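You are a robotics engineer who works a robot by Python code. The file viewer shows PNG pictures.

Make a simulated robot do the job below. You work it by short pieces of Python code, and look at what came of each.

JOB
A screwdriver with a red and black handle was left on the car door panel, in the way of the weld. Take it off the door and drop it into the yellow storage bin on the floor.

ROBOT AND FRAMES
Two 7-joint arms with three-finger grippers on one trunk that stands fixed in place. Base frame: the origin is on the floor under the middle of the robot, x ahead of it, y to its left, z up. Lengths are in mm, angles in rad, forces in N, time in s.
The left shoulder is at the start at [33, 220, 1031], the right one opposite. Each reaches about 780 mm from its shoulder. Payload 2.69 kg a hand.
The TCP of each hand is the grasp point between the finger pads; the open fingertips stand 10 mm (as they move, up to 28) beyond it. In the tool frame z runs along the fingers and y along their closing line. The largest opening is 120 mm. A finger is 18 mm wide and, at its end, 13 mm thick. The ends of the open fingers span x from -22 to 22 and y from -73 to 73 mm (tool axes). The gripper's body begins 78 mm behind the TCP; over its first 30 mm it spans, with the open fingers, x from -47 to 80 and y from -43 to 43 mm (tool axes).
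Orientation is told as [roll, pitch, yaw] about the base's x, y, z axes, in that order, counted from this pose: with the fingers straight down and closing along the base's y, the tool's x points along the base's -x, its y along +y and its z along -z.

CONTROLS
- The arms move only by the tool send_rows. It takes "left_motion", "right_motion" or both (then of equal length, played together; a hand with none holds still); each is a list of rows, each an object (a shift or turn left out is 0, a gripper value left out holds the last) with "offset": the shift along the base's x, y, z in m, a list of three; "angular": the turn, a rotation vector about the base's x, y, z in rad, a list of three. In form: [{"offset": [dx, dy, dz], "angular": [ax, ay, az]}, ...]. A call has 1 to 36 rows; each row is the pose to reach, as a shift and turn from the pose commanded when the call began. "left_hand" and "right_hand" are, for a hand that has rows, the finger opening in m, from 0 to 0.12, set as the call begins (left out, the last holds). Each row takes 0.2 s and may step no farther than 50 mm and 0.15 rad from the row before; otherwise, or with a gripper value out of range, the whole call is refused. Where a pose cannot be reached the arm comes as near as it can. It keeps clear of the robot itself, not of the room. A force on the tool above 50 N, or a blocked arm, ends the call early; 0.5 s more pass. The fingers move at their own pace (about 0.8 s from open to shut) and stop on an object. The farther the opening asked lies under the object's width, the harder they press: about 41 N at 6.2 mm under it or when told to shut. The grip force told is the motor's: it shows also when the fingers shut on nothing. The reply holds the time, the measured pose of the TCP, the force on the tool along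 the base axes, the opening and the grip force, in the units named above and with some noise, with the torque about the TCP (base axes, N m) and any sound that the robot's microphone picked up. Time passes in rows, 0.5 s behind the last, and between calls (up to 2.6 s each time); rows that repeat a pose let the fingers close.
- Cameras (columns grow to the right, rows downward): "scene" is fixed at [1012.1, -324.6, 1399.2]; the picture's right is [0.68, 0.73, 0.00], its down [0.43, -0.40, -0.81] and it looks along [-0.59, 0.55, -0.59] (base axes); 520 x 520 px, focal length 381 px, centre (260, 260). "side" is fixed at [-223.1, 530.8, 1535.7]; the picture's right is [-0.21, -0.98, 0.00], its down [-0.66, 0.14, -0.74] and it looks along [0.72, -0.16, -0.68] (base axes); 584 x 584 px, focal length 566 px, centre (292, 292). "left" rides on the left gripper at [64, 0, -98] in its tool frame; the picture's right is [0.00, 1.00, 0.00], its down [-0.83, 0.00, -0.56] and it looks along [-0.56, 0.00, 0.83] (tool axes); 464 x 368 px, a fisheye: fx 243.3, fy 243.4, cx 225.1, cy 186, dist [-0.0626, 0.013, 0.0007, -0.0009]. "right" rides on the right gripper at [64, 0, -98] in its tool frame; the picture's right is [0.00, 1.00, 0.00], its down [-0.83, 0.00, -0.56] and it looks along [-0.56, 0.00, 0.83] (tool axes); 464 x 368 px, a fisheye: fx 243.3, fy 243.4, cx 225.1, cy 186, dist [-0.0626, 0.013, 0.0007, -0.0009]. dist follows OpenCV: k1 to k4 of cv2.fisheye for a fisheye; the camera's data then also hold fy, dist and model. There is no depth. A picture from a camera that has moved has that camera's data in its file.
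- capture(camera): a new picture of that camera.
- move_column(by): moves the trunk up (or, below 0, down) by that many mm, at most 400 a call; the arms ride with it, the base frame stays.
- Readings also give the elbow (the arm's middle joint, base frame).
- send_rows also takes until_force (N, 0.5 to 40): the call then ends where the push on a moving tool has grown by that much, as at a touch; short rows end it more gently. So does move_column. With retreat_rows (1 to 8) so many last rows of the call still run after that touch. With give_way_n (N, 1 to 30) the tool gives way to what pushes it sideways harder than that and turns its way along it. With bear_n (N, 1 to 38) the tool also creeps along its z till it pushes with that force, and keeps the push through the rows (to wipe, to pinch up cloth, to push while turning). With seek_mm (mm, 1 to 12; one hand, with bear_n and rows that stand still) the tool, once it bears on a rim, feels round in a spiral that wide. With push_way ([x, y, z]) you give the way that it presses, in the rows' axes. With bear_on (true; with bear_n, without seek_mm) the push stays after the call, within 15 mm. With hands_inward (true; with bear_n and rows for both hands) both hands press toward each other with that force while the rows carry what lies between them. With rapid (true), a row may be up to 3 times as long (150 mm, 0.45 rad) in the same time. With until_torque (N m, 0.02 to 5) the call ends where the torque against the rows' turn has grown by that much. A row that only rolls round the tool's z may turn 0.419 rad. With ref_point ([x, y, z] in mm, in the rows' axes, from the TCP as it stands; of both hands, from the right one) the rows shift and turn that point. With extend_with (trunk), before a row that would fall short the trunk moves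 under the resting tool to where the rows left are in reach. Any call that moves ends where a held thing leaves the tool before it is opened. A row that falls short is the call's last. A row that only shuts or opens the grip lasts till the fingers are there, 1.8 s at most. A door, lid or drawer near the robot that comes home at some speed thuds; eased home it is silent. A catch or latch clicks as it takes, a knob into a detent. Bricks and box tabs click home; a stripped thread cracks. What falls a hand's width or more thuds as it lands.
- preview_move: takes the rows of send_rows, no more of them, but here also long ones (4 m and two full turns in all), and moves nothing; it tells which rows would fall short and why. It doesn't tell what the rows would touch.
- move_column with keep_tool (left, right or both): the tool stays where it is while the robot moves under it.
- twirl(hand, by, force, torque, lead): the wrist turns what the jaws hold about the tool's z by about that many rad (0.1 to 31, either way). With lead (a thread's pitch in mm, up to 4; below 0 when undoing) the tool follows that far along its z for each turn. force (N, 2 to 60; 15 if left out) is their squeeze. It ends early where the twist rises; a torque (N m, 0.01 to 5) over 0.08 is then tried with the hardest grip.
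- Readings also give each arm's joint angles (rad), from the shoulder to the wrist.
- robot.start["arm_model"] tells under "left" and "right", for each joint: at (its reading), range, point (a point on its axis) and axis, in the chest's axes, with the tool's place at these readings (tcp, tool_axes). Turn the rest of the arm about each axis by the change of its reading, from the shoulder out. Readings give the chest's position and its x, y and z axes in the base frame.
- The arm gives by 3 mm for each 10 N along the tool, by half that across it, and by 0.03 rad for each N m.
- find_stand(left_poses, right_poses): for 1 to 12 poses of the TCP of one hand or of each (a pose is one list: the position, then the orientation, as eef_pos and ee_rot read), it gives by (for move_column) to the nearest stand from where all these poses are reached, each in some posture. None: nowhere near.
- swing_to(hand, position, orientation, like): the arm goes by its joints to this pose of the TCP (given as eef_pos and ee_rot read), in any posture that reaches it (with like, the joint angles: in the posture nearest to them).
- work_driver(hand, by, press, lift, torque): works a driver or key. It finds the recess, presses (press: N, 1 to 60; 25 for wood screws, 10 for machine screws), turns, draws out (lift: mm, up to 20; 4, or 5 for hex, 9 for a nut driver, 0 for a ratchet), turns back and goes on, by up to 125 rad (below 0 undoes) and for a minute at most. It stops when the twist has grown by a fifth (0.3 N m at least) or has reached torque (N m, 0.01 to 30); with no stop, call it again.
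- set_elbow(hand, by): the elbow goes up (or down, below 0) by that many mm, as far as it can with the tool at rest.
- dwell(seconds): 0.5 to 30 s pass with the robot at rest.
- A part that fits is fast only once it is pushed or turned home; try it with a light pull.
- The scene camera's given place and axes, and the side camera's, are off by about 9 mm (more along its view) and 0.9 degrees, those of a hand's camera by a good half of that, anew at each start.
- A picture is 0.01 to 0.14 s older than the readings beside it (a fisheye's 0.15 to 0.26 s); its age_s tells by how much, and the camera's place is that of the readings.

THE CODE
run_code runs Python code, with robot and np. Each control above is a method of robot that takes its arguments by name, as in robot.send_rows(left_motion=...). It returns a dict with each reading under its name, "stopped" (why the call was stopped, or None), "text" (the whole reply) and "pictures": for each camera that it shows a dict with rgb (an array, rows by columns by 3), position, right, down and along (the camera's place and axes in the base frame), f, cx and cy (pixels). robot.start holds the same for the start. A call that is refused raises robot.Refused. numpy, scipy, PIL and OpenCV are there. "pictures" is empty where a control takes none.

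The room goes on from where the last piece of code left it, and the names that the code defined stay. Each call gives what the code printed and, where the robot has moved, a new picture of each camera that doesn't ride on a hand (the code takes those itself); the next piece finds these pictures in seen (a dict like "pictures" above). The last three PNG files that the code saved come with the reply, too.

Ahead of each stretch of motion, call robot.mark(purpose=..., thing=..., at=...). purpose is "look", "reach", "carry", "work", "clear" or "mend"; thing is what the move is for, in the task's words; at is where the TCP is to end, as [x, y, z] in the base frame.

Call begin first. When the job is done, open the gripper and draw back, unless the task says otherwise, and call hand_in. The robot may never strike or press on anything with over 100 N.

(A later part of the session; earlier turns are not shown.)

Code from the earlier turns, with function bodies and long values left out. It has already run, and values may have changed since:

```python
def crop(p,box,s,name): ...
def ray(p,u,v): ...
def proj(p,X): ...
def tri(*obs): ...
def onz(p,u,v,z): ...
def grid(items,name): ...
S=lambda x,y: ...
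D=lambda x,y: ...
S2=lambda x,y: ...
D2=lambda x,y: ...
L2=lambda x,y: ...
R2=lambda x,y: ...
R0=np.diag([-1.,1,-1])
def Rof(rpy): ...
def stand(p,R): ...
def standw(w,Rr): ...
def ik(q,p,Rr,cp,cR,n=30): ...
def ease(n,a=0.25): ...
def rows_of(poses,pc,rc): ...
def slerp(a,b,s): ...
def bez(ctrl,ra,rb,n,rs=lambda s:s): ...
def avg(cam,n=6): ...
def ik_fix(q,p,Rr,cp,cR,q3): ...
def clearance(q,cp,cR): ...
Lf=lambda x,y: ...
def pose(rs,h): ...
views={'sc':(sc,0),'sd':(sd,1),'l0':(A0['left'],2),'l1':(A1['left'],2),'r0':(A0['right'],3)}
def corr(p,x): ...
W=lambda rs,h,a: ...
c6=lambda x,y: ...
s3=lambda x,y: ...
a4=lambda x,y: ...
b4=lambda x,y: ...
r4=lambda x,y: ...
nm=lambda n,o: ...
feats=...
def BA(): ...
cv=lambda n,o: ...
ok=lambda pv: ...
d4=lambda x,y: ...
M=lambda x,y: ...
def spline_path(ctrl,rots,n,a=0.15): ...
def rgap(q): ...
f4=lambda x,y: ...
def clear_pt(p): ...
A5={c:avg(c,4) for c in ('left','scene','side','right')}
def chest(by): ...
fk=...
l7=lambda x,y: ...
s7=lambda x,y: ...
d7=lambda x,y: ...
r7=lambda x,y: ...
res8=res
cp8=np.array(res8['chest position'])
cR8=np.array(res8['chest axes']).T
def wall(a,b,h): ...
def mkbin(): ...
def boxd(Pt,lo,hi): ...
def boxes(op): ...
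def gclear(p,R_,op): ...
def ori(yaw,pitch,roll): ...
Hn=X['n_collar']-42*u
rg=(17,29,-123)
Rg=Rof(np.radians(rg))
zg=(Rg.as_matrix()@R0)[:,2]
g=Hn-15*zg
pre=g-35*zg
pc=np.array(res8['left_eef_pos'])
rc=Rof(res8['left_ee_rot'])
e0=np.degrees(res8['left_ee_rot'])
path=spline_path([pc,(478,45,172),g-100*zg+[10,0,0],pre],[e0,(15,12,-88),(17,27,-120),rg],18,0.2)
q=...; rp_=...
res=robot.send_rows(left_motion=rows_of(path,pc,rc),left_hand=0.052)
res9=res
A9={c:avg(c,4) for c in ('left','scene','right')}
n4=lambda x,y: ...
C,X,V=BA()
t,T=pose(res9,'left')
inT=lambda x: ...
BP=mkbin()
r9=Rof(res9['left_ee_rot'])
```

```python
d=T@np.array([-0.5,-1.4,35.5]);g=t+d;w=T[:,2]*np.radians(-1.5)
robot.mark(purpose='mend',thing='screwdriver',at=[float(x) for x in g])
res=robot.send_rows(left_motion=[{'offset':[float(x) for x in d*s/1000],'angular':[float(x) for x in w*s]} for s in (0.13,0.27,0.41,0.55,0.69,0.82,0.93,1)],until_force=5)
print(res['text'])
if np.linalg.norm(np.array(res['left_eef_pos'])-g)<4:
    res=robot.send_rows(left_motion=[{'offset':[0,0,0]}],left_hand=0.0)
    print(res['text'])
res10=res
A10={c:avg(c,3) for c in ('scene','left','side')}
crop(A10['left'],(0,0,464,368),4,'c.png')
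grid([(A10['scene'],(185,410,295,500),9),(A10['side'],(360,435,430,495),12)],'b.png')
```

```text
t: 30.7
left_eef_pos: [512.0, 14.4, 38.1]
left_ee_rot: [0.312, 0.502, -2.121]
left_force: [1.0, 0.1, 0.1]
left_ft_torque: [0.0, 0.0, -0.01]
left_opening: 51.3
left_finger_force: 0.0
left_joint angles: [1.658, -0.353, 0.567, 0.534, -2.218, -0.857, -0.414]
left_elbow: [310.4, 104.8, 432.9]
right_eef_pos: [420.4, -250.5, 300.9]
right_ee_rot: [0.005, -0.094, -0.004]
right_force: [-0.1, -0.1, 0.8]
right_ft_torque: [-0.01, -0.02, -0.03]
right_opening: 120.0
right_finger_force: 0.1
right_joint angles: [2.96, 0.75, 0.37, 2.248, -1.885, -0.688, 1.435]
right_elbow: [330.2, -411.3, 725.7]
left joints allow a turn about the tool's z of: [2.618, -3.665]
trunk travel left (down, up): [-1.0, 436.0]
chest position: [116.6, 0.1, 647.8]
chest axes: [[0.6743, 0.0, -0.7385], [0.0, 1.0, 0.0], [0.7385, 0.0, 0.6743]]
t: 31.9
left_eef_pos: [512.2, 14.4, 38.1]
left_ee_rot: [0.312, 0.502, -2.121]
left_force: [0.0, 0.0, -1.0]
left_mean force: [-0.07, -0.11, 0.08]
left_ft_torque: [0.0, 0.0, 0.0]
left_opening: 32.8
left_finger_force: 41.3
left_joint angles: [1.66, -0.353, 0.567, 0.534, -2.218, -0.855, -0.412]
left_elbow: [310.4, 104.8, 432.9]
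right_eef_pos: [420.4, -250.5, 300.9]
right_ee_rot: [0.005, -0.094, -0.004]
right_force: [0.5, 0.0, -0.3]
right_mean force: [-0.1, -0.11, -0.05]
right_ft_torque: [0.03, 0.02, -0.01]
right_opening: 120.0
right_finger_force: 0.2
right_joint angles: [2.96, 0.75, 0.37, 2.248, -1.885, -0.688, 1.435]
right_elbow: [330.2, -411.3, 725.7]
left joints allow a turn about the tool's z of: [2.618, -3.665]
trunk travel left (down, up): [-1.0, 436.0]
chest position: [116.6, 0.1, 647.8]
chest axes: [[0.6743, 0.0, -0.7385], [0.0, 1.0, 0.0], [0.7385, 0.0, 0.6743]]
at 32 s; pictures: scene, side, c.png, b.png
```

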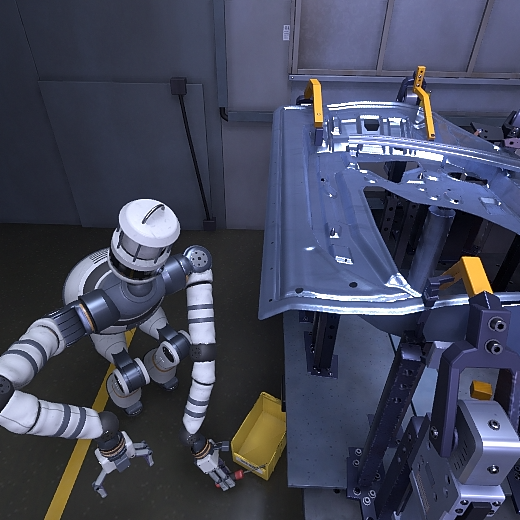

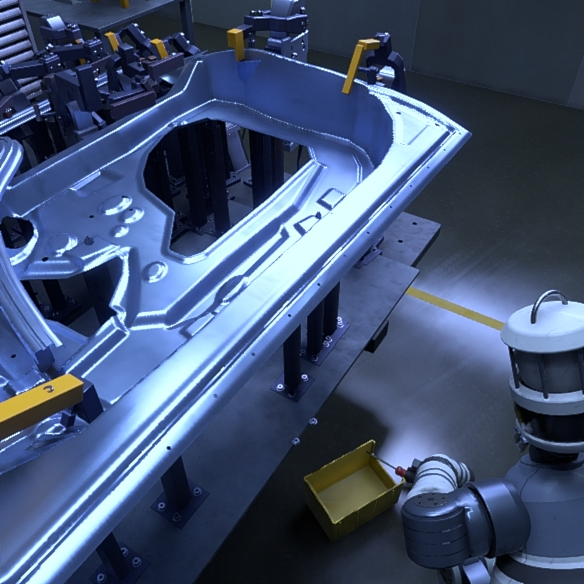

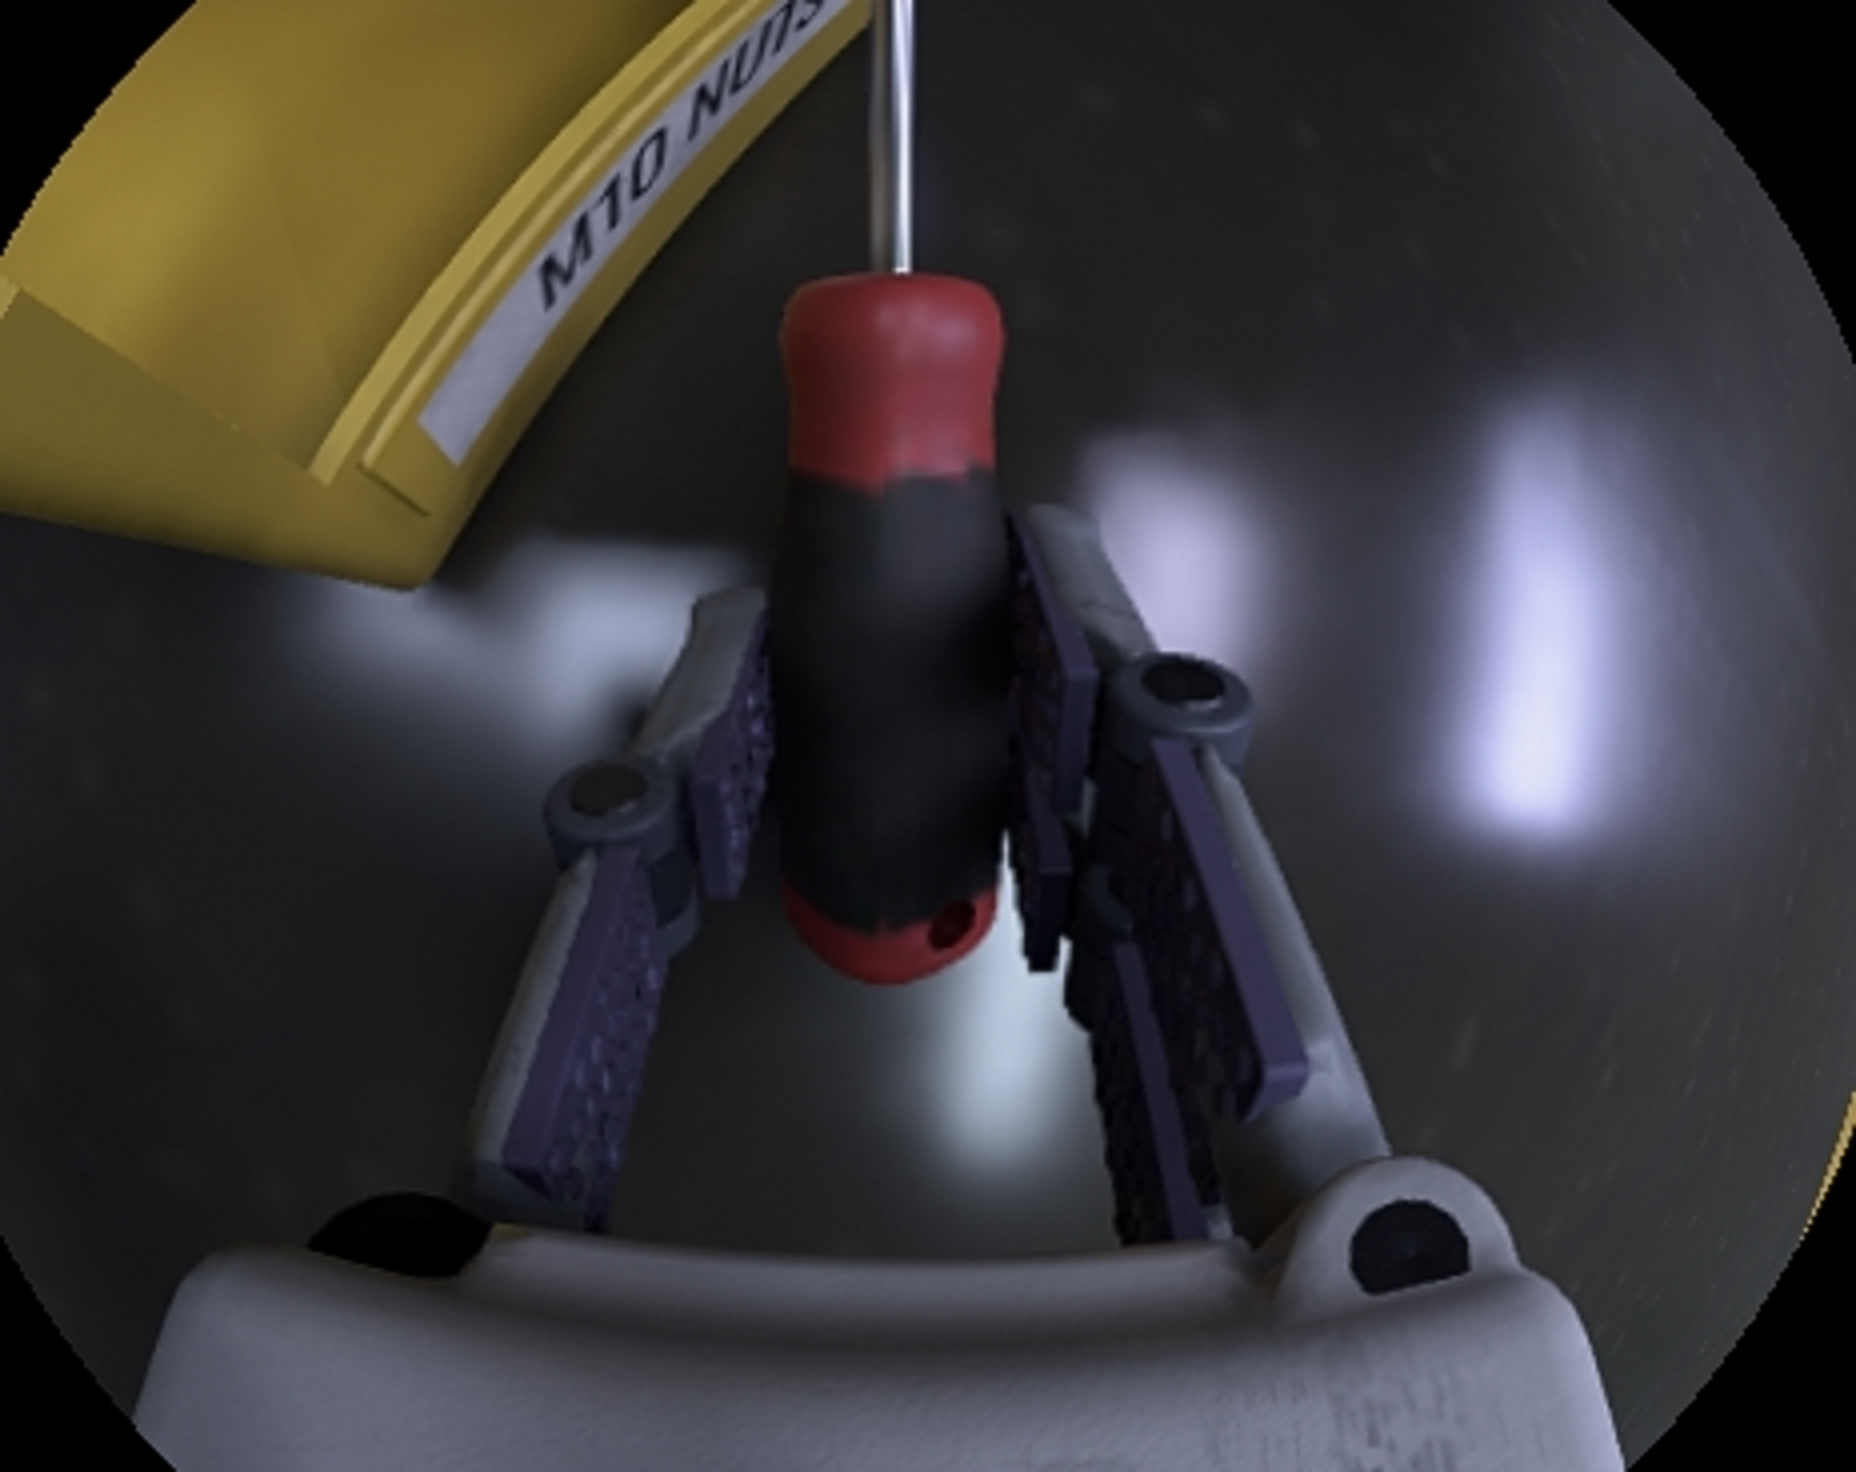

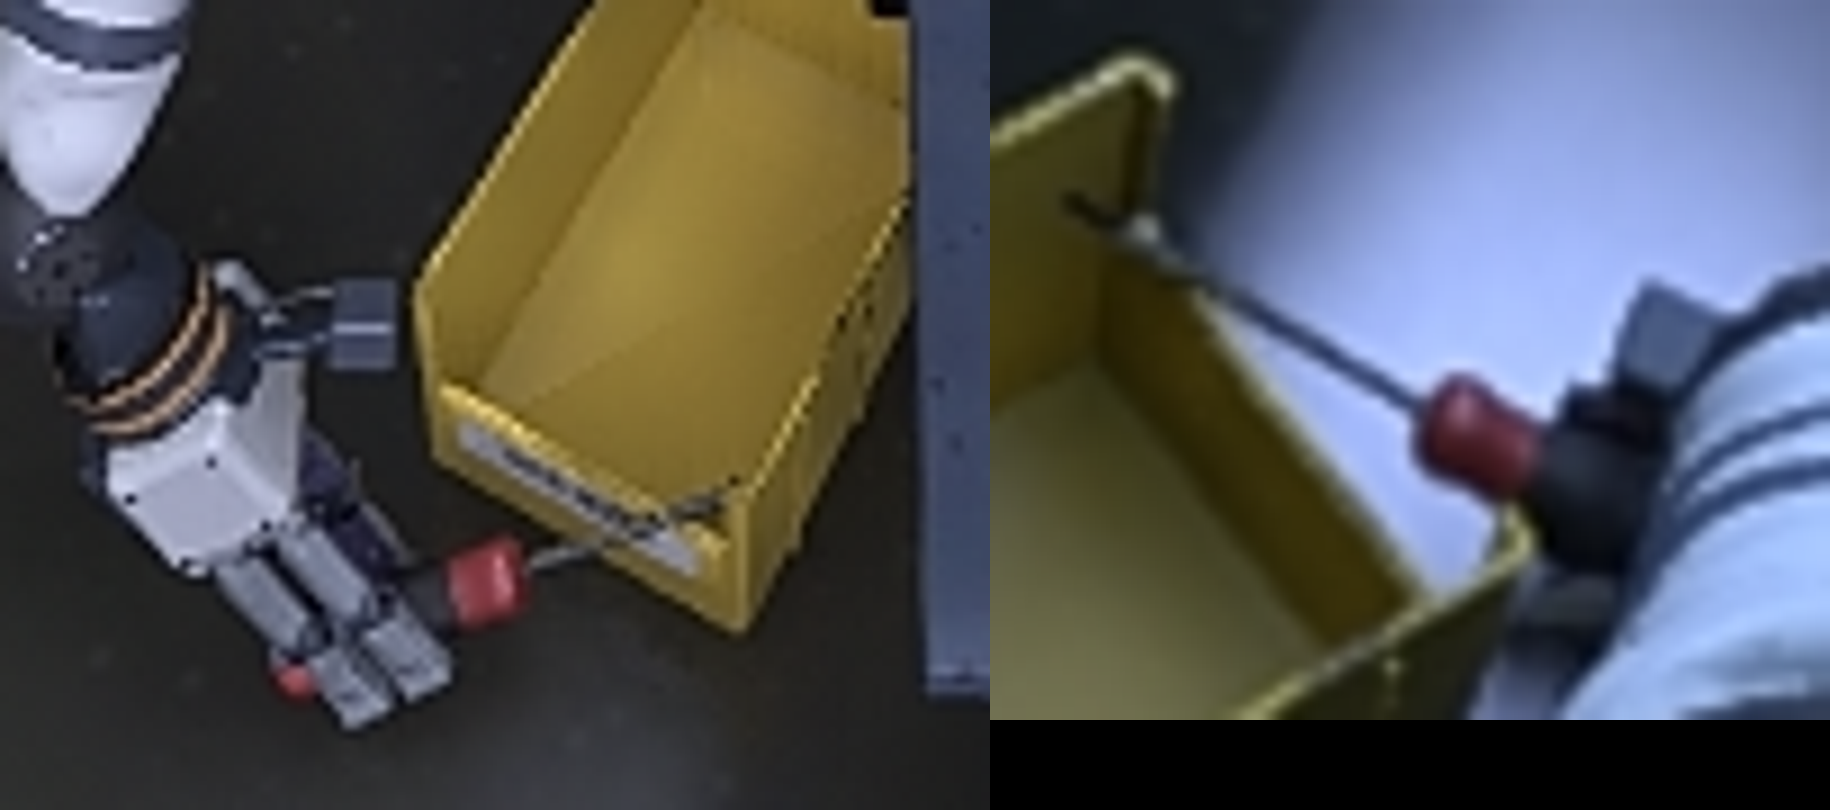

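```python
from scipy.optimize import minimize
from scipy.spatial import cKDTree
t,T=pose(res10,'left');inT=lambda x:(T.T@(np.array(x)-t)).round(1)
bt,tp=inT(X['n_butt']),inT(X['n_tip']);print(bt,tp)
ax=(tp-bt)/np.linalg.norm(tp-bt);Ls=np.linalg.norm(tp-bt)
SP=np.array([bt+ax*s for s in np.linspace(0,Ls,25)]);SR=np.array([17 if s<60 else 14 if s<85 else 3 for s in np.linspace(0,Ls,25)])
tree=cKDTree(BP)
def sclear(p,R_):
    Wp=p+SP@(R_.as_matrix()@R0).T;return (tree.query(Wp)[0]-SR).min(),(Wp[:,2]-SR).min(),Wp[0],Wp[-1]
def gcl(p,R_,op):
    Pt=(BP-p)@(R_.as_matrix()@R0);return min(boxd(Pt,lo,hi) for lo,hi in boxes(op))
for x0 in ([502,150,0,0,-95],[535,160,8,0,-50]):
  for zf in (58,):
    def cost(x):
        R_=Rof(np.radians(x[2:]));c=[]
        for z in (zf,zf+30,zf+60,zf+90):
            p=np.r_[x[:2],z];c+=[sclear(p,R_)[0],gcl(p,R_,50)]
        return np.log(np.exp(-np.array(c)/2).sum())+0.004*x[3]**2
    o=minimize(cost,x0,method='Nelder-Mead',options=dict(initial_simplex=np.vstack([x0,np.array(x0)+4*np.eye(5)]),maxfev=400));x=o.x;R_=Rof(np.radians(x[2:]))
    print(zf,x.round(1),[(round(sclear(np.r_[x[:2],z],R_)[0]),round(gcl(np.r_[x[:2],z],R_,50))) for z in (zf,zf+30,zf+60,zf+90)],[np.round(v) for v in sclear(np.r_[x[:2],zf],R_)[1:]])
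```

```text
[-34.3   0.7   9.9] [158.   -0.3  30.6]
58 [511.8 152.6  -8.7   2.5 -97.6] [(15, 17), (16, 17), (16, 21), (15, 20)] [np.float64(26.0), array([506., 119.,  47.]), array([528., 311.,  35.])]
58 [527.6 157.9   6.2   2.6 -48.7] [(15, 17), (16, 17), (15, 19), (15, 21)] [np.float64(26.0), array([551., 134.,  47.]), array([425., 280.,  35.])]
at 32 s; pictures: none, as the robot has not moved
```

```python
pc=t;rc=Rof(res10['left_ee_rot']);e0=np.degrees(res10['left_ee_rot'])
pf=np.array([511.5,152.5,58]);ef=(-3,2.5,-97)
ctrl=[pc,pc+[-6,-2,45],(512,35,135),(512,110,160),(511.5,152.5,150),(511.5,152.5,110),pf]
rots=[e0,e0+[-2,-1,3],(8,18,-108),(0,7,-99),ef,ef,ef]
path=spline_path(ctrl,rots,20,0.2)
print(robot.preview_move(left_motion=rows_of(path,pc,rc))['text'])
q=np.array(res10['left_joint angles']);rp_=rc
for p,r_ in [(pc,rc)]+path:
    q,e=ik(q,p,r_,cp8,cR8);F=fk(q,cp8,cR8)[2];s=sclear(p,r_)
    print(p.round(),round((r_*rp_.inv()).magnitude(),3),q.round(2),round(e,1),F[3].round(),min(clearance(q,cp8,cR8).values()),round(gcl(p,r_,33)),round(s[0]),s[3].round());rp_=r_
```

```text
every row is in reach
[512.  14.  38.] 0.0 [ 1.67 -0.35  0.57  0.55 -2.22 -0.86 -0.4 ] 0.1 [314. 106. 434.] 191 19 2 [600. 140.  89.]
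[512.  14.  40.] 0.004 [ 1.69 -0.34  0.57  0.58 -2.22 -0.87 -0.39] 0.1 [317. 107. 437.] 187 19 2 [599. 140.  91.]
[511.  14.  47.] 0.013 [ 1.73 -0.33  0.58  0.66 -2.21 -0.9  -0.36] 0.0 [327. 110. 445.] 176 20 4 [597. 141.  97.]
[510.  14.  59.] 0.027 [ 1.79 -0.31  0.6   0.76 -2.2  -0.94 -0.33] 0.0 [340. 115. 457.] 161 25 6 [594. 143. 107.]
[509.  16.  75.] 0.048 [ 1.87 -0.29  0.64  0.88 -2.16 -0.98 -0.3 ] 0.0 [355. 122. 473.] 143 32 9 [589. 148. 120.]
[509.  21.  93.] 0.072 [ 1.95 -0.25  0.69  0.99 -2.1  -1.01 -0.29] 0.0 [371. 132. 491.] 124 29 14 [583. 158. 132.]
[509.  28. 109.] 0.088 [ 2.02 -0.19  0.74  1.07 -2.03 -1.03 -0.29] 0.0 [384. 146. 507.] 104 24 22 [576. 171. 141.]
[510.  40. 124.] 0.097 [ 2.08 -0.12  0.79  1.14 -1.95 -1.03 -0.31] 0.0 [395. 165. 521.] 83 16 24 [568. 188. 147.]
[511.  54. 136.] 0.092 [ 2.12 -0.04  0.83  1.21 -1.89 -1.02 -0.34] 0.0 [403. 187. 533.] 62 6 19 [561. 206. 150.]
[512.  70. 144.] 0.083 [ 2.15  0.04  0.87  1.26 -1.83 -1.   -0.37] 0.0 [408. 209. 542.] 42 2 15 [553. 225. 151.]
[512.  87. 151.] 0.074 [ 2.18  0.12  0.89  1.3  -1.78 -0.98 -0.41] 0.0 [410. 232. 549.] 25 10 13 [546. 244. 149.]
[512. 105. 154.] 0.065 [ 2.19  0.19  0.91  1.32 -1.73 -0.96 -0.46] 0.0 [410. 254. 553.] 10 19 12 [540. 264. 146.]
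[512. 124. 154.] 0.057 [ 2.19  0.26  0.92  1.33 -1.68 -0.94 -0.53] 0.0 [407. 274. 554.] -2 23 15 [535. 282. 140.]
[512. 141. 148.] 0.045 [ 2.17  0.31  0.93  1.31 -1.64 -0.91 -0.6 ] 0.0 [402. 288. 549.] -9 27 17 [531. 299. 127.]
[512. 149. 132.] 0.021 [ 2.12  0.32  0.94  1.25 -1.62 -0.88 -0.66] 0.0 [398. 290. 537.] -8 29 11 [530. 308. 109.]
[512. 152. 113.] 0.006 [ 2.07  0.3   0.94  1.17 -1.61 -0.86 -0.71] 0.0 [394. 284. 523.] -1 23 15 [529. 310.  90.]
[512. 152.  95.] 0.001 [ 2.02  0.27  0.95  1.08 -1.6  -0.84 -0.76] 0.0 [390. 276. 508.] 9 23 15 [529. 311.  71.]
[512. 152.  79.] 0.0 [ 1.97  0.24  0.96  0.99 -1.58 -0.82 -0.8 ] 0.0 [384. 267. 495.] 19 23 14 [529. 311.  55.]
[512. 152.  67.] 0.0 [ 1.93  0.22  0.97  0.92 -1.56 -0.81 -0.85] 0.0 [380. 259. 485.] 28 22 14 [529. 311.  44.]
[512. 152.  60.] 0.0 [ 1.9   0.2   0.98  0.87 -1.55 -0.81 -0.87] 0.0 [377. 255. 478.] 35 15 14 [529. 311.  37.]
[512. 152.  58.] 0.0 [ 1.89  0.19  0.98  0.85 -1.55 -0.81 -0.88] 0.1 [376. 253. 476.] 37 13 14 [529. 311.  34.]
at 32 s; pictures: scene, side
```

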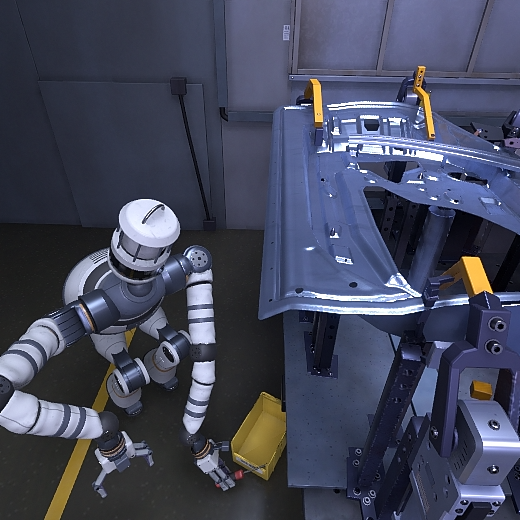

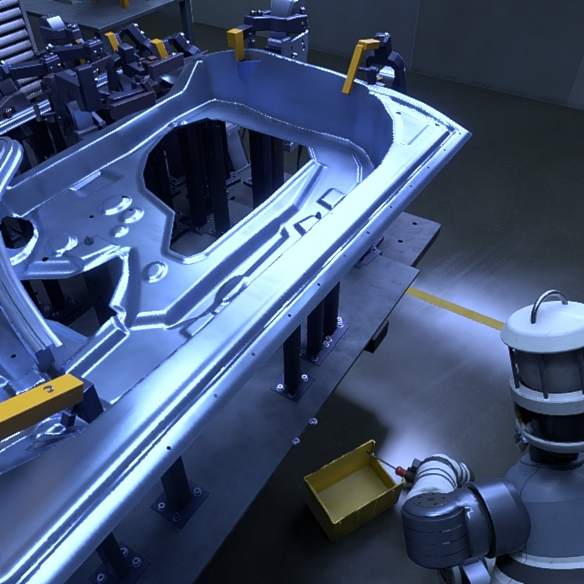

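```python
print('bracket low corner',tri((V['l4'],1326/4,655/4),(corr(A5['left'],C[2]),706/2,378/2)))
S_=cp8+cR8@[20,220,0]
def worst_elbow(p,r_):
    w=p-220.4*(r_.as_matrix()@R0)[:,2];d=w-S_;Dn=np.linalg.norm(d);n=d/Dn
    a=(292.6**2-270.3**2+Dn**2)/(2*Dn);rad=np.sqrt(max(0,292.6**2-a*a));m=np.array([1,1,0])/2**.5
    return Dn,765/2**.5-((S_+a*n)@m+rad*np.linalg.norm(m-(m@n)*n))-50
pf=np.array([511.8,152.6,60]);ef=(-8,3,-97.5)
ctrl=[pc,pc+[-4,-1,36],(524,30,110),(542,85,128),(520,145,124),(511.8,152.6,100),pf]
rots=[e0,e0+[-4,-1,4],(2,23,-106),(-7,16,-94),(-9,10,-96),(-9,6,-97.5),ef]
path=spline_path(ctrl,rots,20,0.2)
print(robot.preview_move(left_motion=rows_of(path,pc,rc))['text'])
q=np.array(res10['left_joint angles']);rp_=rc
for p,r_ in [(pc,rc)]+path:
    q,e=ik(q,p,r_,cp8,cR8);F=fk(q,cp8,cR8)[2];s=sclear(p,r_)
    print(p.round(),round((r_*rp_.inv()).magnitude(),3),q[1:4].round(2),round(e,1),F[3].round(),F[5].round(),min(clearance(q,cp8,cR8).values()),np.round(worst_elbow(p,r_)),round(gcl(p,r_,33)),round(s[0]),s[3].round());rp_=r_
```

```text
bracket low corner (array([617.7, 155.3, 503.9]), [1.9, 1.9])
every row is in reach
[512.  14.  38.] 0.0 [-0.35  0.57  0.55] 0.1 [314. 106. 434.] [402. -36. 222.] 191 [554. 188.] 19 2 [600. 140.  89.]
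[512.  14.  40.] 0.007 [-0.35  0.57  0.57] 0.0 [316. 107. 436.] [402. -37. 224.] 188 [553. 186.] 19 2 [599. 140.  90.]
[511.  14.  46.] 0.021 [-0.34  0.59  0.62] 0.0 [323. 108. 442.] [405. -40. 231.] 181 [550. 179.] 21 4 [597. 141.  96.]
[511.  15.  56.] 0.041 [-0.33  0.62  0.68] 0.0 [332. 110. 451.] [411. -44. 243.] 171 [547. 171.] 24 6 [593. 145. 104.]
[512.  16.  69.] 0.071 [-0.32  0.66  0.73] 0.0 [343. 112. 462.] [422. -49. 260.] 160 [543. 162.] 34 10 [588. 151. 115.]
[514.  21.  84.] 0.102 [-0.3   0.73  0.73] 0.0 [352. 115. 472.] [442. -51. 279.] 151 [543. 155.] 31 12 [581. 161. 126.]
[519.  28.  97.] 0.118 [-0.29  0.8   0.69] 0.1 [358. 118. 479.] [467. -49. 296.] 143 [546. 150.] 26 17 [575. 175. 134.]
[525.  38. 107.] 0.117 [-0.27  0.87  0.63] 0.1 [362. 122. 482.] [493. -40. 310.] 138 [550. 146.] 24 21 [568. 190. 139.]
[530.  51. 115.] 0.103 [-0.24  0.93  0.58] 0.1 [366. 128. 485.] [517. -25. 321.] 130 [553. 140.] 19 23 [562. 206. 141.]
[534.  65. 120.] 0.085 [-0.2   0.98  0.56] 0.1 [371. 138. 488.] [535.  -6. 329.] 119 [554. 129.] 19 23 [557. 223. 142.]
[535.  80. 124.] 0.066 [-0.15  1.01  0.58] 0.0 [378. 154. 491.] [548.  15. 334.] 103 [552. 114.] 20 22 [551. 239. 140.]
[534.  96. 125.] 0.048 [-0.07  1.03  0.66] 0.0 [385. 174. 496.] [554.  36. 337.] 83 [548.  94.] 21 20 [546. 256. 137.]
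[531. 111. 125.] 0.036 [0.   1.04 0.75] 0.0 [390. 197. 500.] [556.  58. 338.] 64 [542.  75.] 22 17 [542. 271. 132.]
[526. 126. 123.] 0.033 [0.08 1.04 0.83] 0.0 [393. 218. 503.] [554.  79. 337.] 47 [535.  59.] 21 15 [537. 286. 125.]
[521. 139. 117.] 0.037 [0.14 1.05 0.89] 0.0 [393. 237. 504.] [550.  99. 332.] 34 [530.  46.] 25 15 [533. 299. 114.]
[516. 148. 106.] 0.04 [0.18 1.06 0.9 ] 0.0 [389. 248. 498.] [546. 116. 322.] 29 [529.  41.] 26 15 [530. 308.  97.]
[513. 151.  91.] 0.032 [0.18 1.07 0.85] 0.0 [383. 248. 488.] [543. 126. 308.] 33 [533.  44.] 25 15 [528. 311.  77.]
[512. 152.  78.] 0.023 [0.17 1.08 0.78] 0.0 [378. 244. 478.] [542. 131. 295.] 42 [539.  51.] 25 15 [528. 311.  60.]
[512. 153.  68.] 0.015 [0.15 1.1  0.72] 0.0 [373. 239. 470.] [541. 135. 286.] 50 [544.  58.] 24 15 [528. 311.  48.]
[512. 153.  62.] 0.008 [0.14 1.11 0.68] 0.0 [370. 235. 465.] [541. 137. 280.] 56 [547.  63.] 21 15 [528. 311.  40.]
[512. 153.  60.] 0.003 [0.13 1.11 0.66] 0.1 [369. 234. 463.] [541. 137. 278.] 59 [548.  65.] 19 15 [528. 311.  38.]
at 32 s; pictures: scene, side
```

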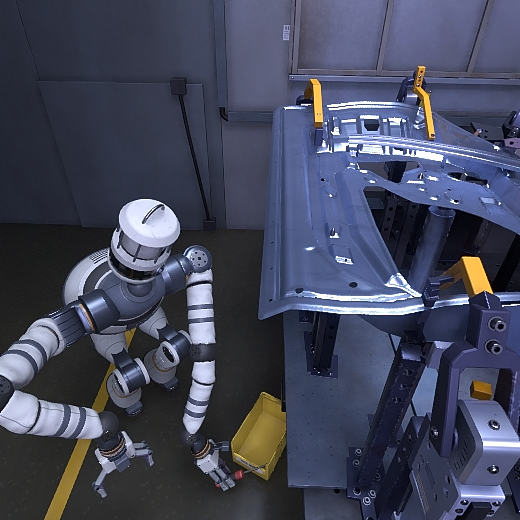

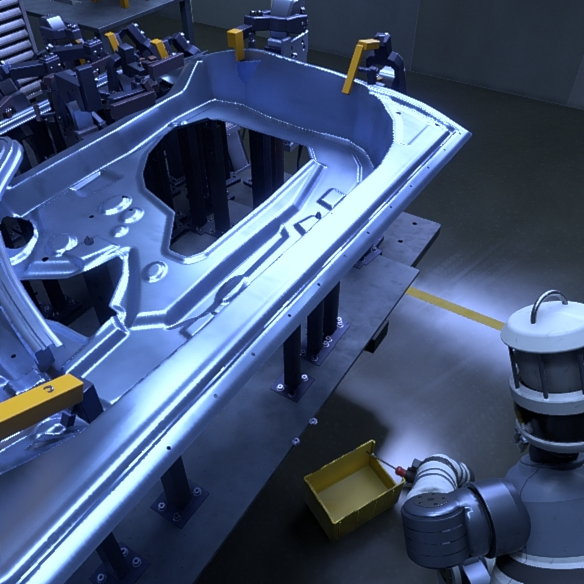

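```python
robot.mark(purpose='carry',thing='screwdriver',at=[float(x) for x in pf])
res=robot.send_rows(left_motion=rows_of(path,pc,rc));res11=res
print(res['text'])
A11={c:avg(c,2) for c in ('scene','left','side')}
crop(A11['left'],(0,0,464,368),3,'c.png')
grid([(A11['scene'],(190,370,310,510),6),(A11['side'],(290,400,460,550),6)],'b.png')
```

```text
t: 36.4
left_eef_pos: [512.6, 152.5, 60.4]
left_ee_rot: [-0.145, 0.054, -1.699]
left_force: [1.0, 1.0, -1.4]
left_ft_torque: [-0.04, 0.01, 0.0]
left_opening: 32.8
left_finger_force: 41.2
left_joint angles: [1.829, 0.124, 1.103, 0.641, -1.497, -0.958, -1.075]
left_elbow: [370.9, 230.0, 462.2]
right_eef_pos: [420.4, -250.6, 300.9]
right_ee_rot: [0.005, -0.094, -0.004]
right_force: [0.0, -0.3, 0.2]
right_ft_torque: [0.0, -0.01, -0.01]
right_opening: 120.0
right_finger_force: 0.0
right_joint angles: [2.96, 0.75, 0.37, 2.248, -1.883, -0.688, 1.435]
right_elbow: [330.2, -411.3, 725.7]
left joints allow a turn about the tool's z of: [1.92, -4.014]
trunk travel left (down, up): [-1.0, 436.0]
chest position: [116.7, 0.1, 647.5]
chest axes: [[0.6744, 0.0, -0.7384], [0.0, 1.0, 0.0], [0.7384, 0.0, 0.6744]]
at 36 s; pictures: scene, side, c.png, b.png
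```

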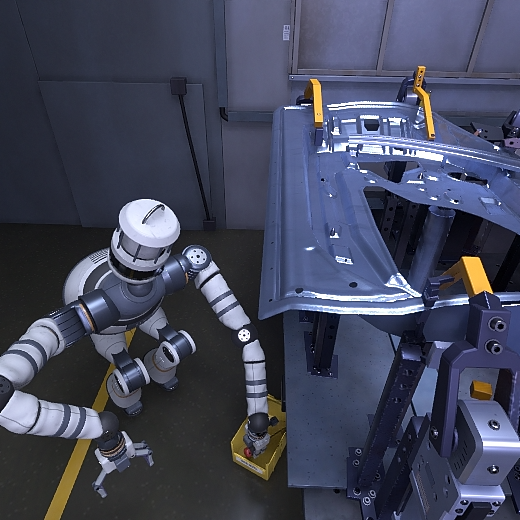

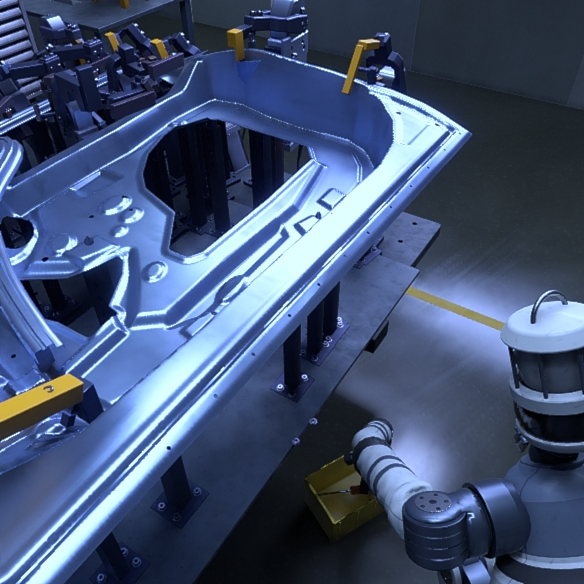

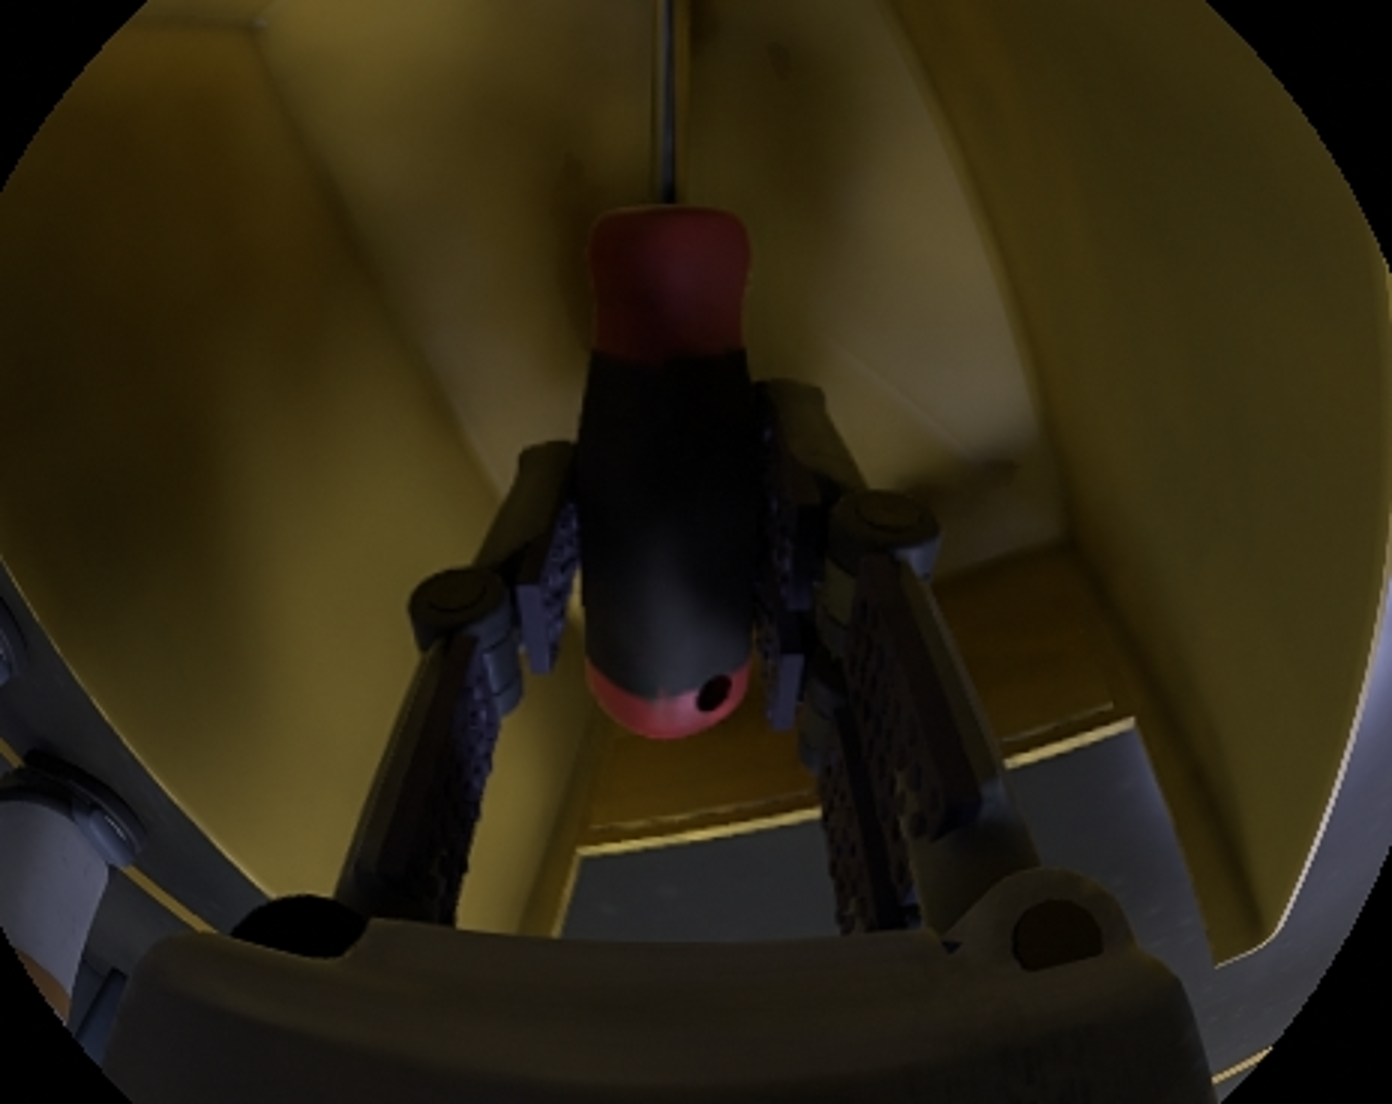

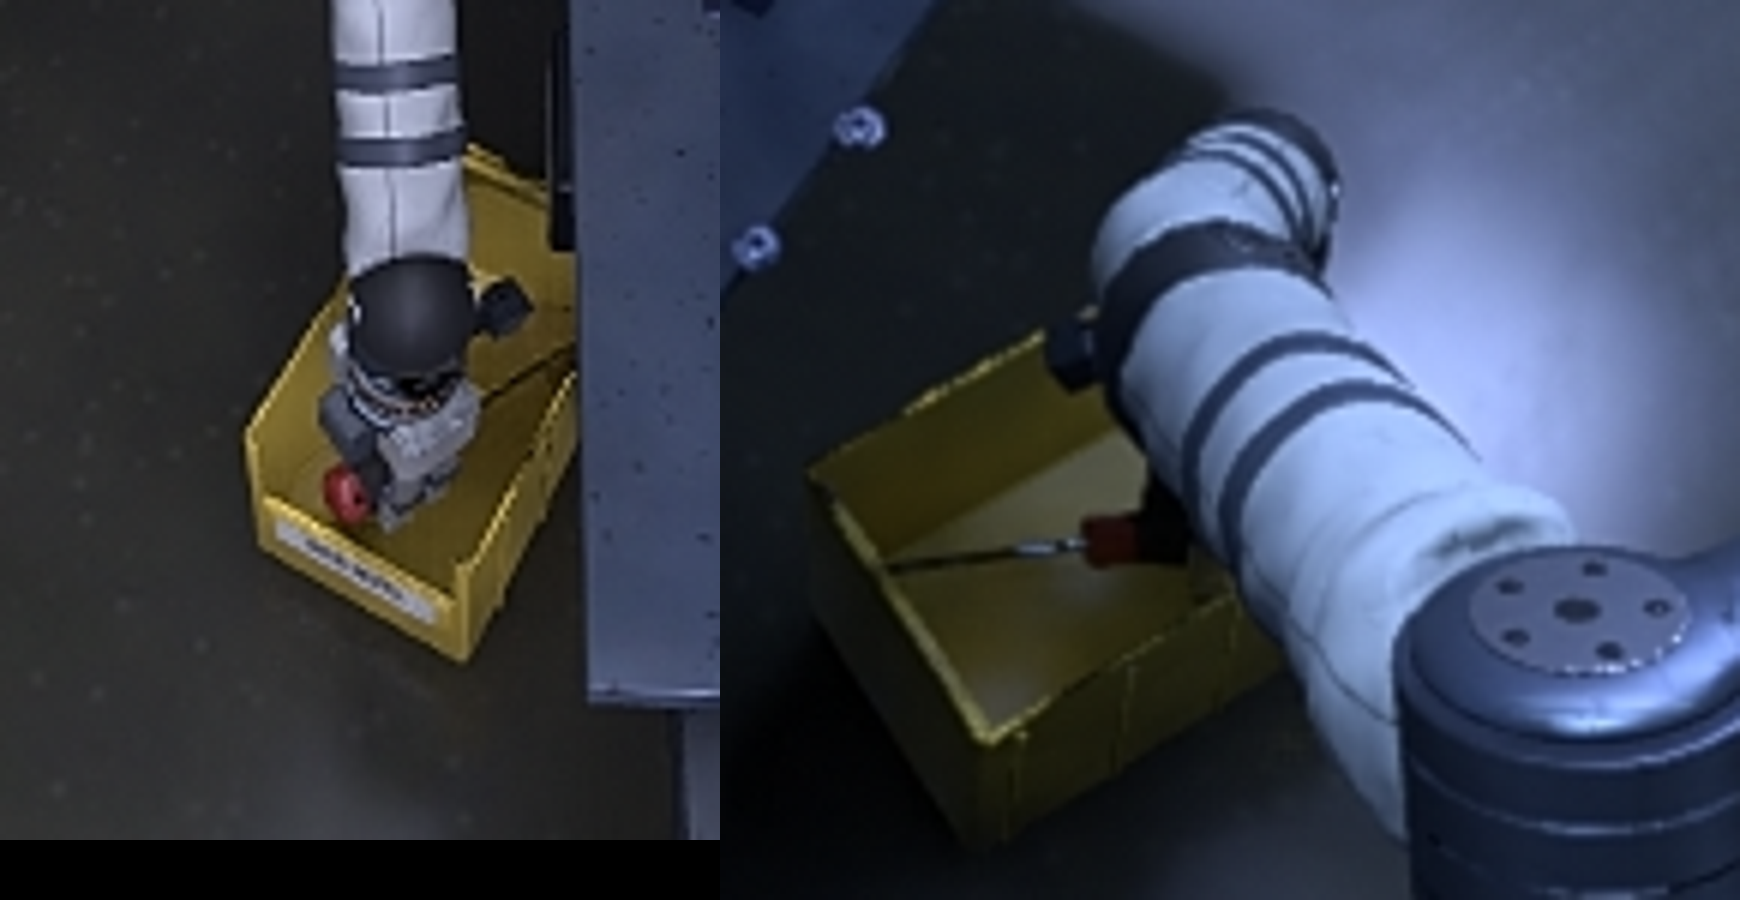

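```python
pc=np.array(res11['left_eef_pos']);rc=Rof(res11['left_ee_rot']);e0=np.degrees(res11['left_ee_rot'])
pend=np.array([510,0,255.])
path=spline_path([pc,(520,148,100),(538,95,150),(530,30,205),pend],[e0,(-8,5,-97),(-7,6,-97),(-3,3,-97),(0,0,-97)],12,0.25)
pv=robot.preview_move(left_motion=rows_of(path,pc,rc));print(pv['text'])
chk=[(round(worst_elbow(p,r_)[1]),round(gcl(p,r_,50))) for p,r_ in [(pc,rc)]+path];print(chk)
assert ok(pv) and min(c[0] for c in chk)>30 and min(c[1] for c in chk)>10
robot.mark(purpose='clear',thing='screwdriver',at=[float(x) for x in pend])
res=robot.send_rows(left_motion=[{'offset':[0,0,0]}],left_hand=0.05)
print(res['left_opening'],res['left_finger_force'],res['stopped'])
assert res['left_opening']>44
res=robot.send_rows(left_motion=rows_of(path,pc,rc));print(res['text'])
A12={c:robot.capture(camera=c)['pictures'][c] for c in ('scene','left','side')}
crop(A12['left'],(0,0,464,368),3,'c.png')
grid([(A12['scene'],(190,370,310,510),6),(A12['side'],(290,400,460,550),6)],'b.png')
```

```text
every row is in reach
[(67, 18), (63, 18), (54, 20), (45, 14), (42, 20), (42, 23), (42, 14), (42, 33), (40, 56), (37, 81), (33, 102), (31, 115), (31, 120)]
49.7 0.0 None
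t: 40.0
left_eef_pos: [508.7, -1.8, 255.7]
left_ee_rot: [0.0, 0.001, -1.695]
left_force: [-0.3, -0.5, 0.5]
left_ft_torque: [0.0, -0.02, 0.01]
left_opening: 49.7
left_finger_force: 0.1
left_joint angles: [2.279, 0.115, 1.178, 1.391, -1.623, -1.152, -0.384]
left_elbow: [419.2, 225.8, 586.2]
right_eef_pos: [420.3, -250.6, 300.9]
right_ee_rot: [0.005, -0.094, -0.004]
right_force: [0.4, 0.2, 0.6]
right_ft_torque: [0.01, -0.01, -0.01]
right_opening: 120.0
right_finger_force: 0.2
right_joint angles: [2.96, 0.75, 0.37, 2.248, -1.885, -0.688, 1.435]
right_elbow: [330.2, -411.3, 725.7]
left joints allow a turn about the tool's z of: [2.618, -3.316]
trunk travel left (down, up): [-1.0, 436.0]
chest position: [116.6, 0.1, 647.6]
chest axes: [[0.6744, 0.0, -0.7384], [0.0, 1.0, 0.0], [0.7384, 0.0, 0.6744]]
at 40 s; pictures: scene, side, c.png, b.png
```

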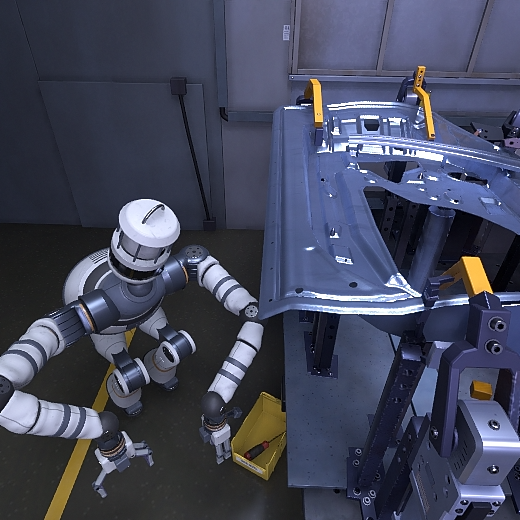

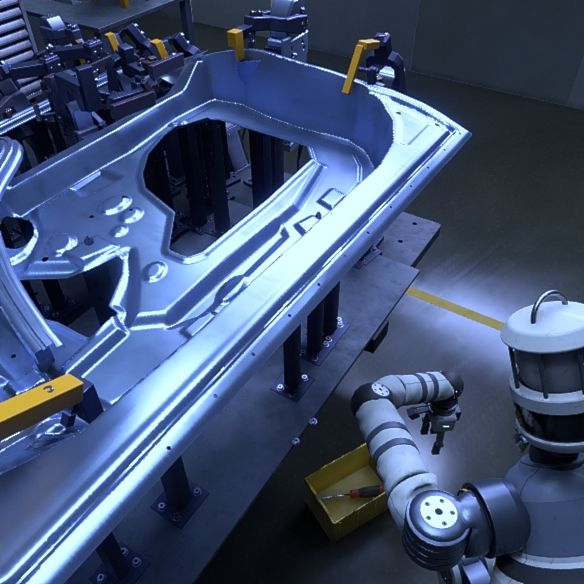

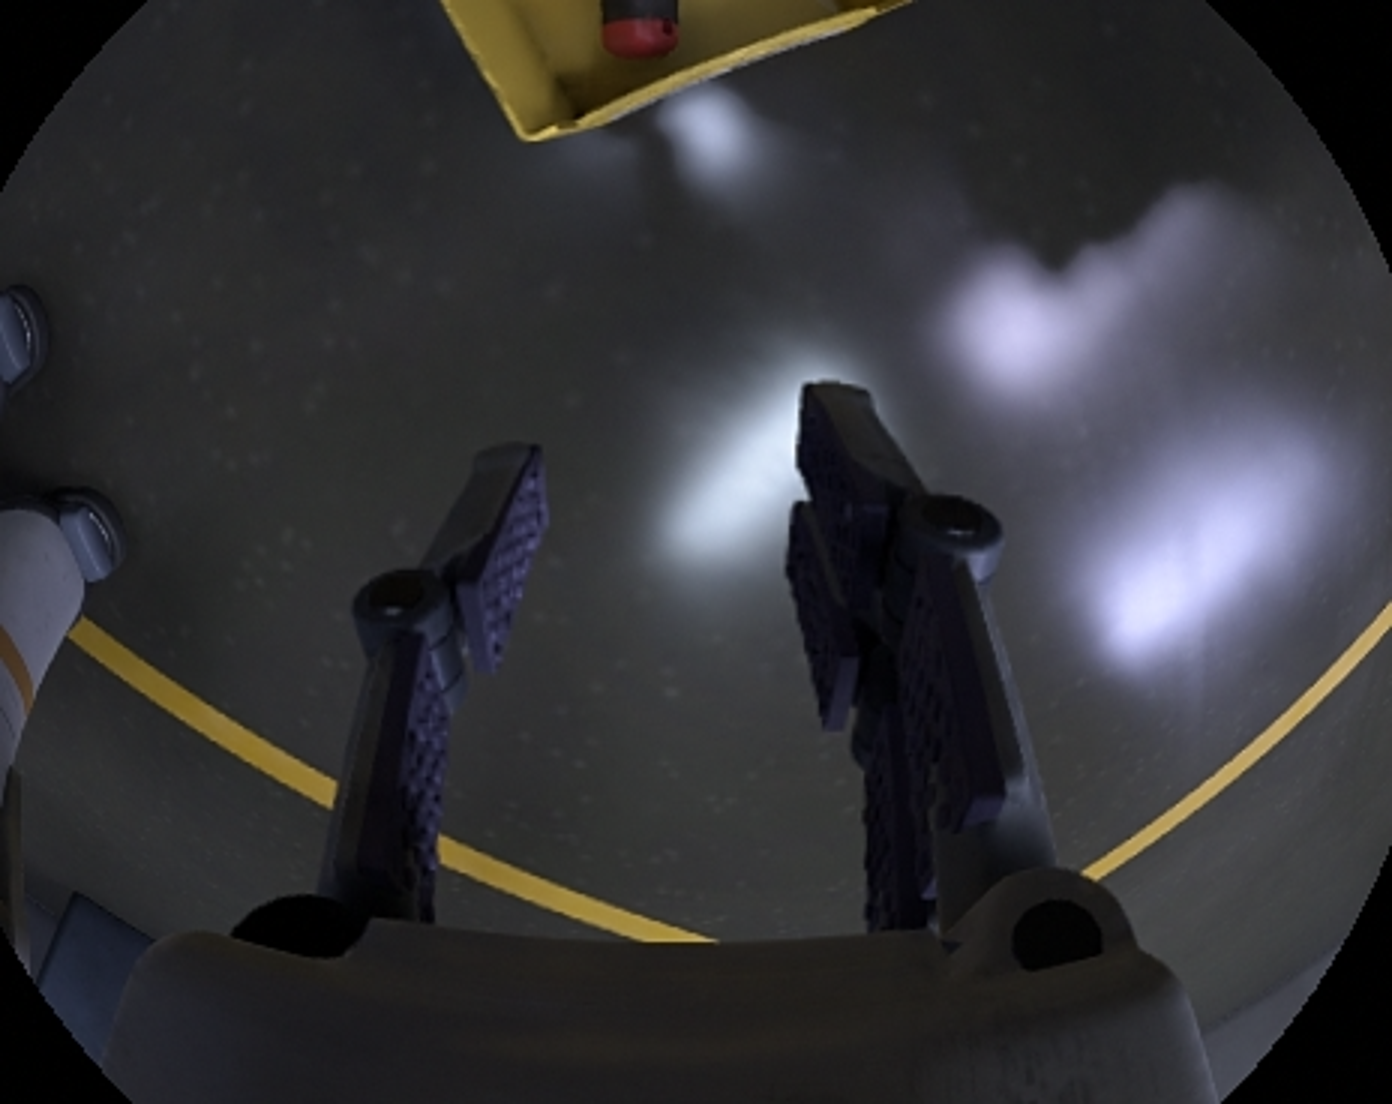

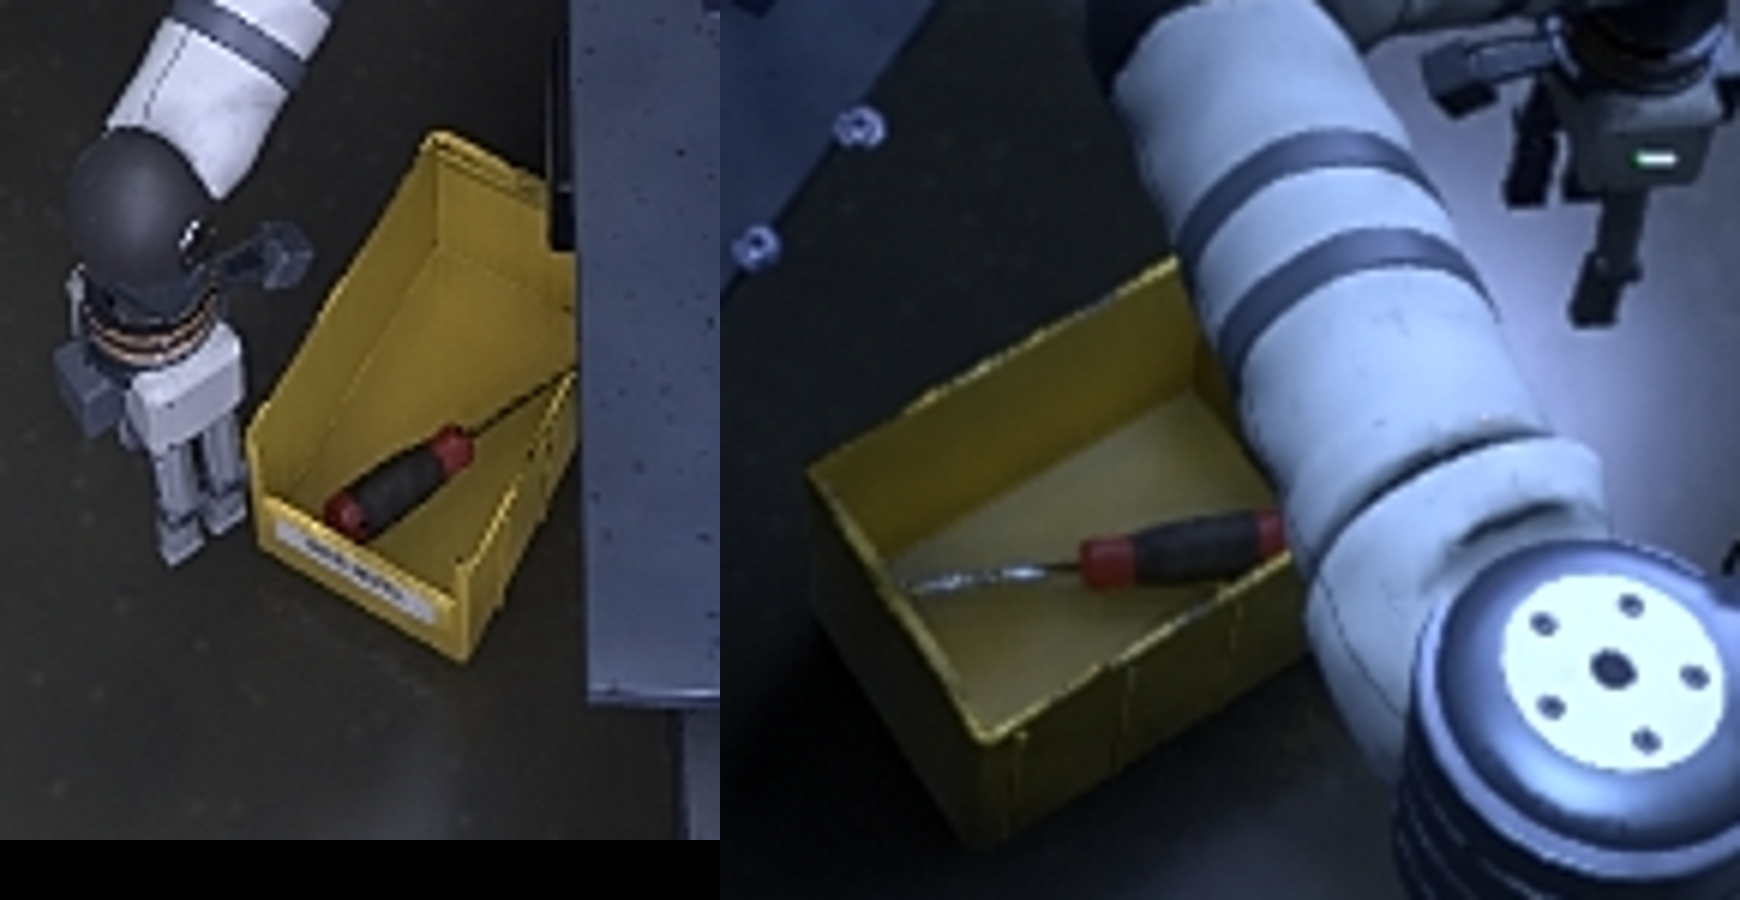

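Request:
hand_in()

```text
Handed in.
```

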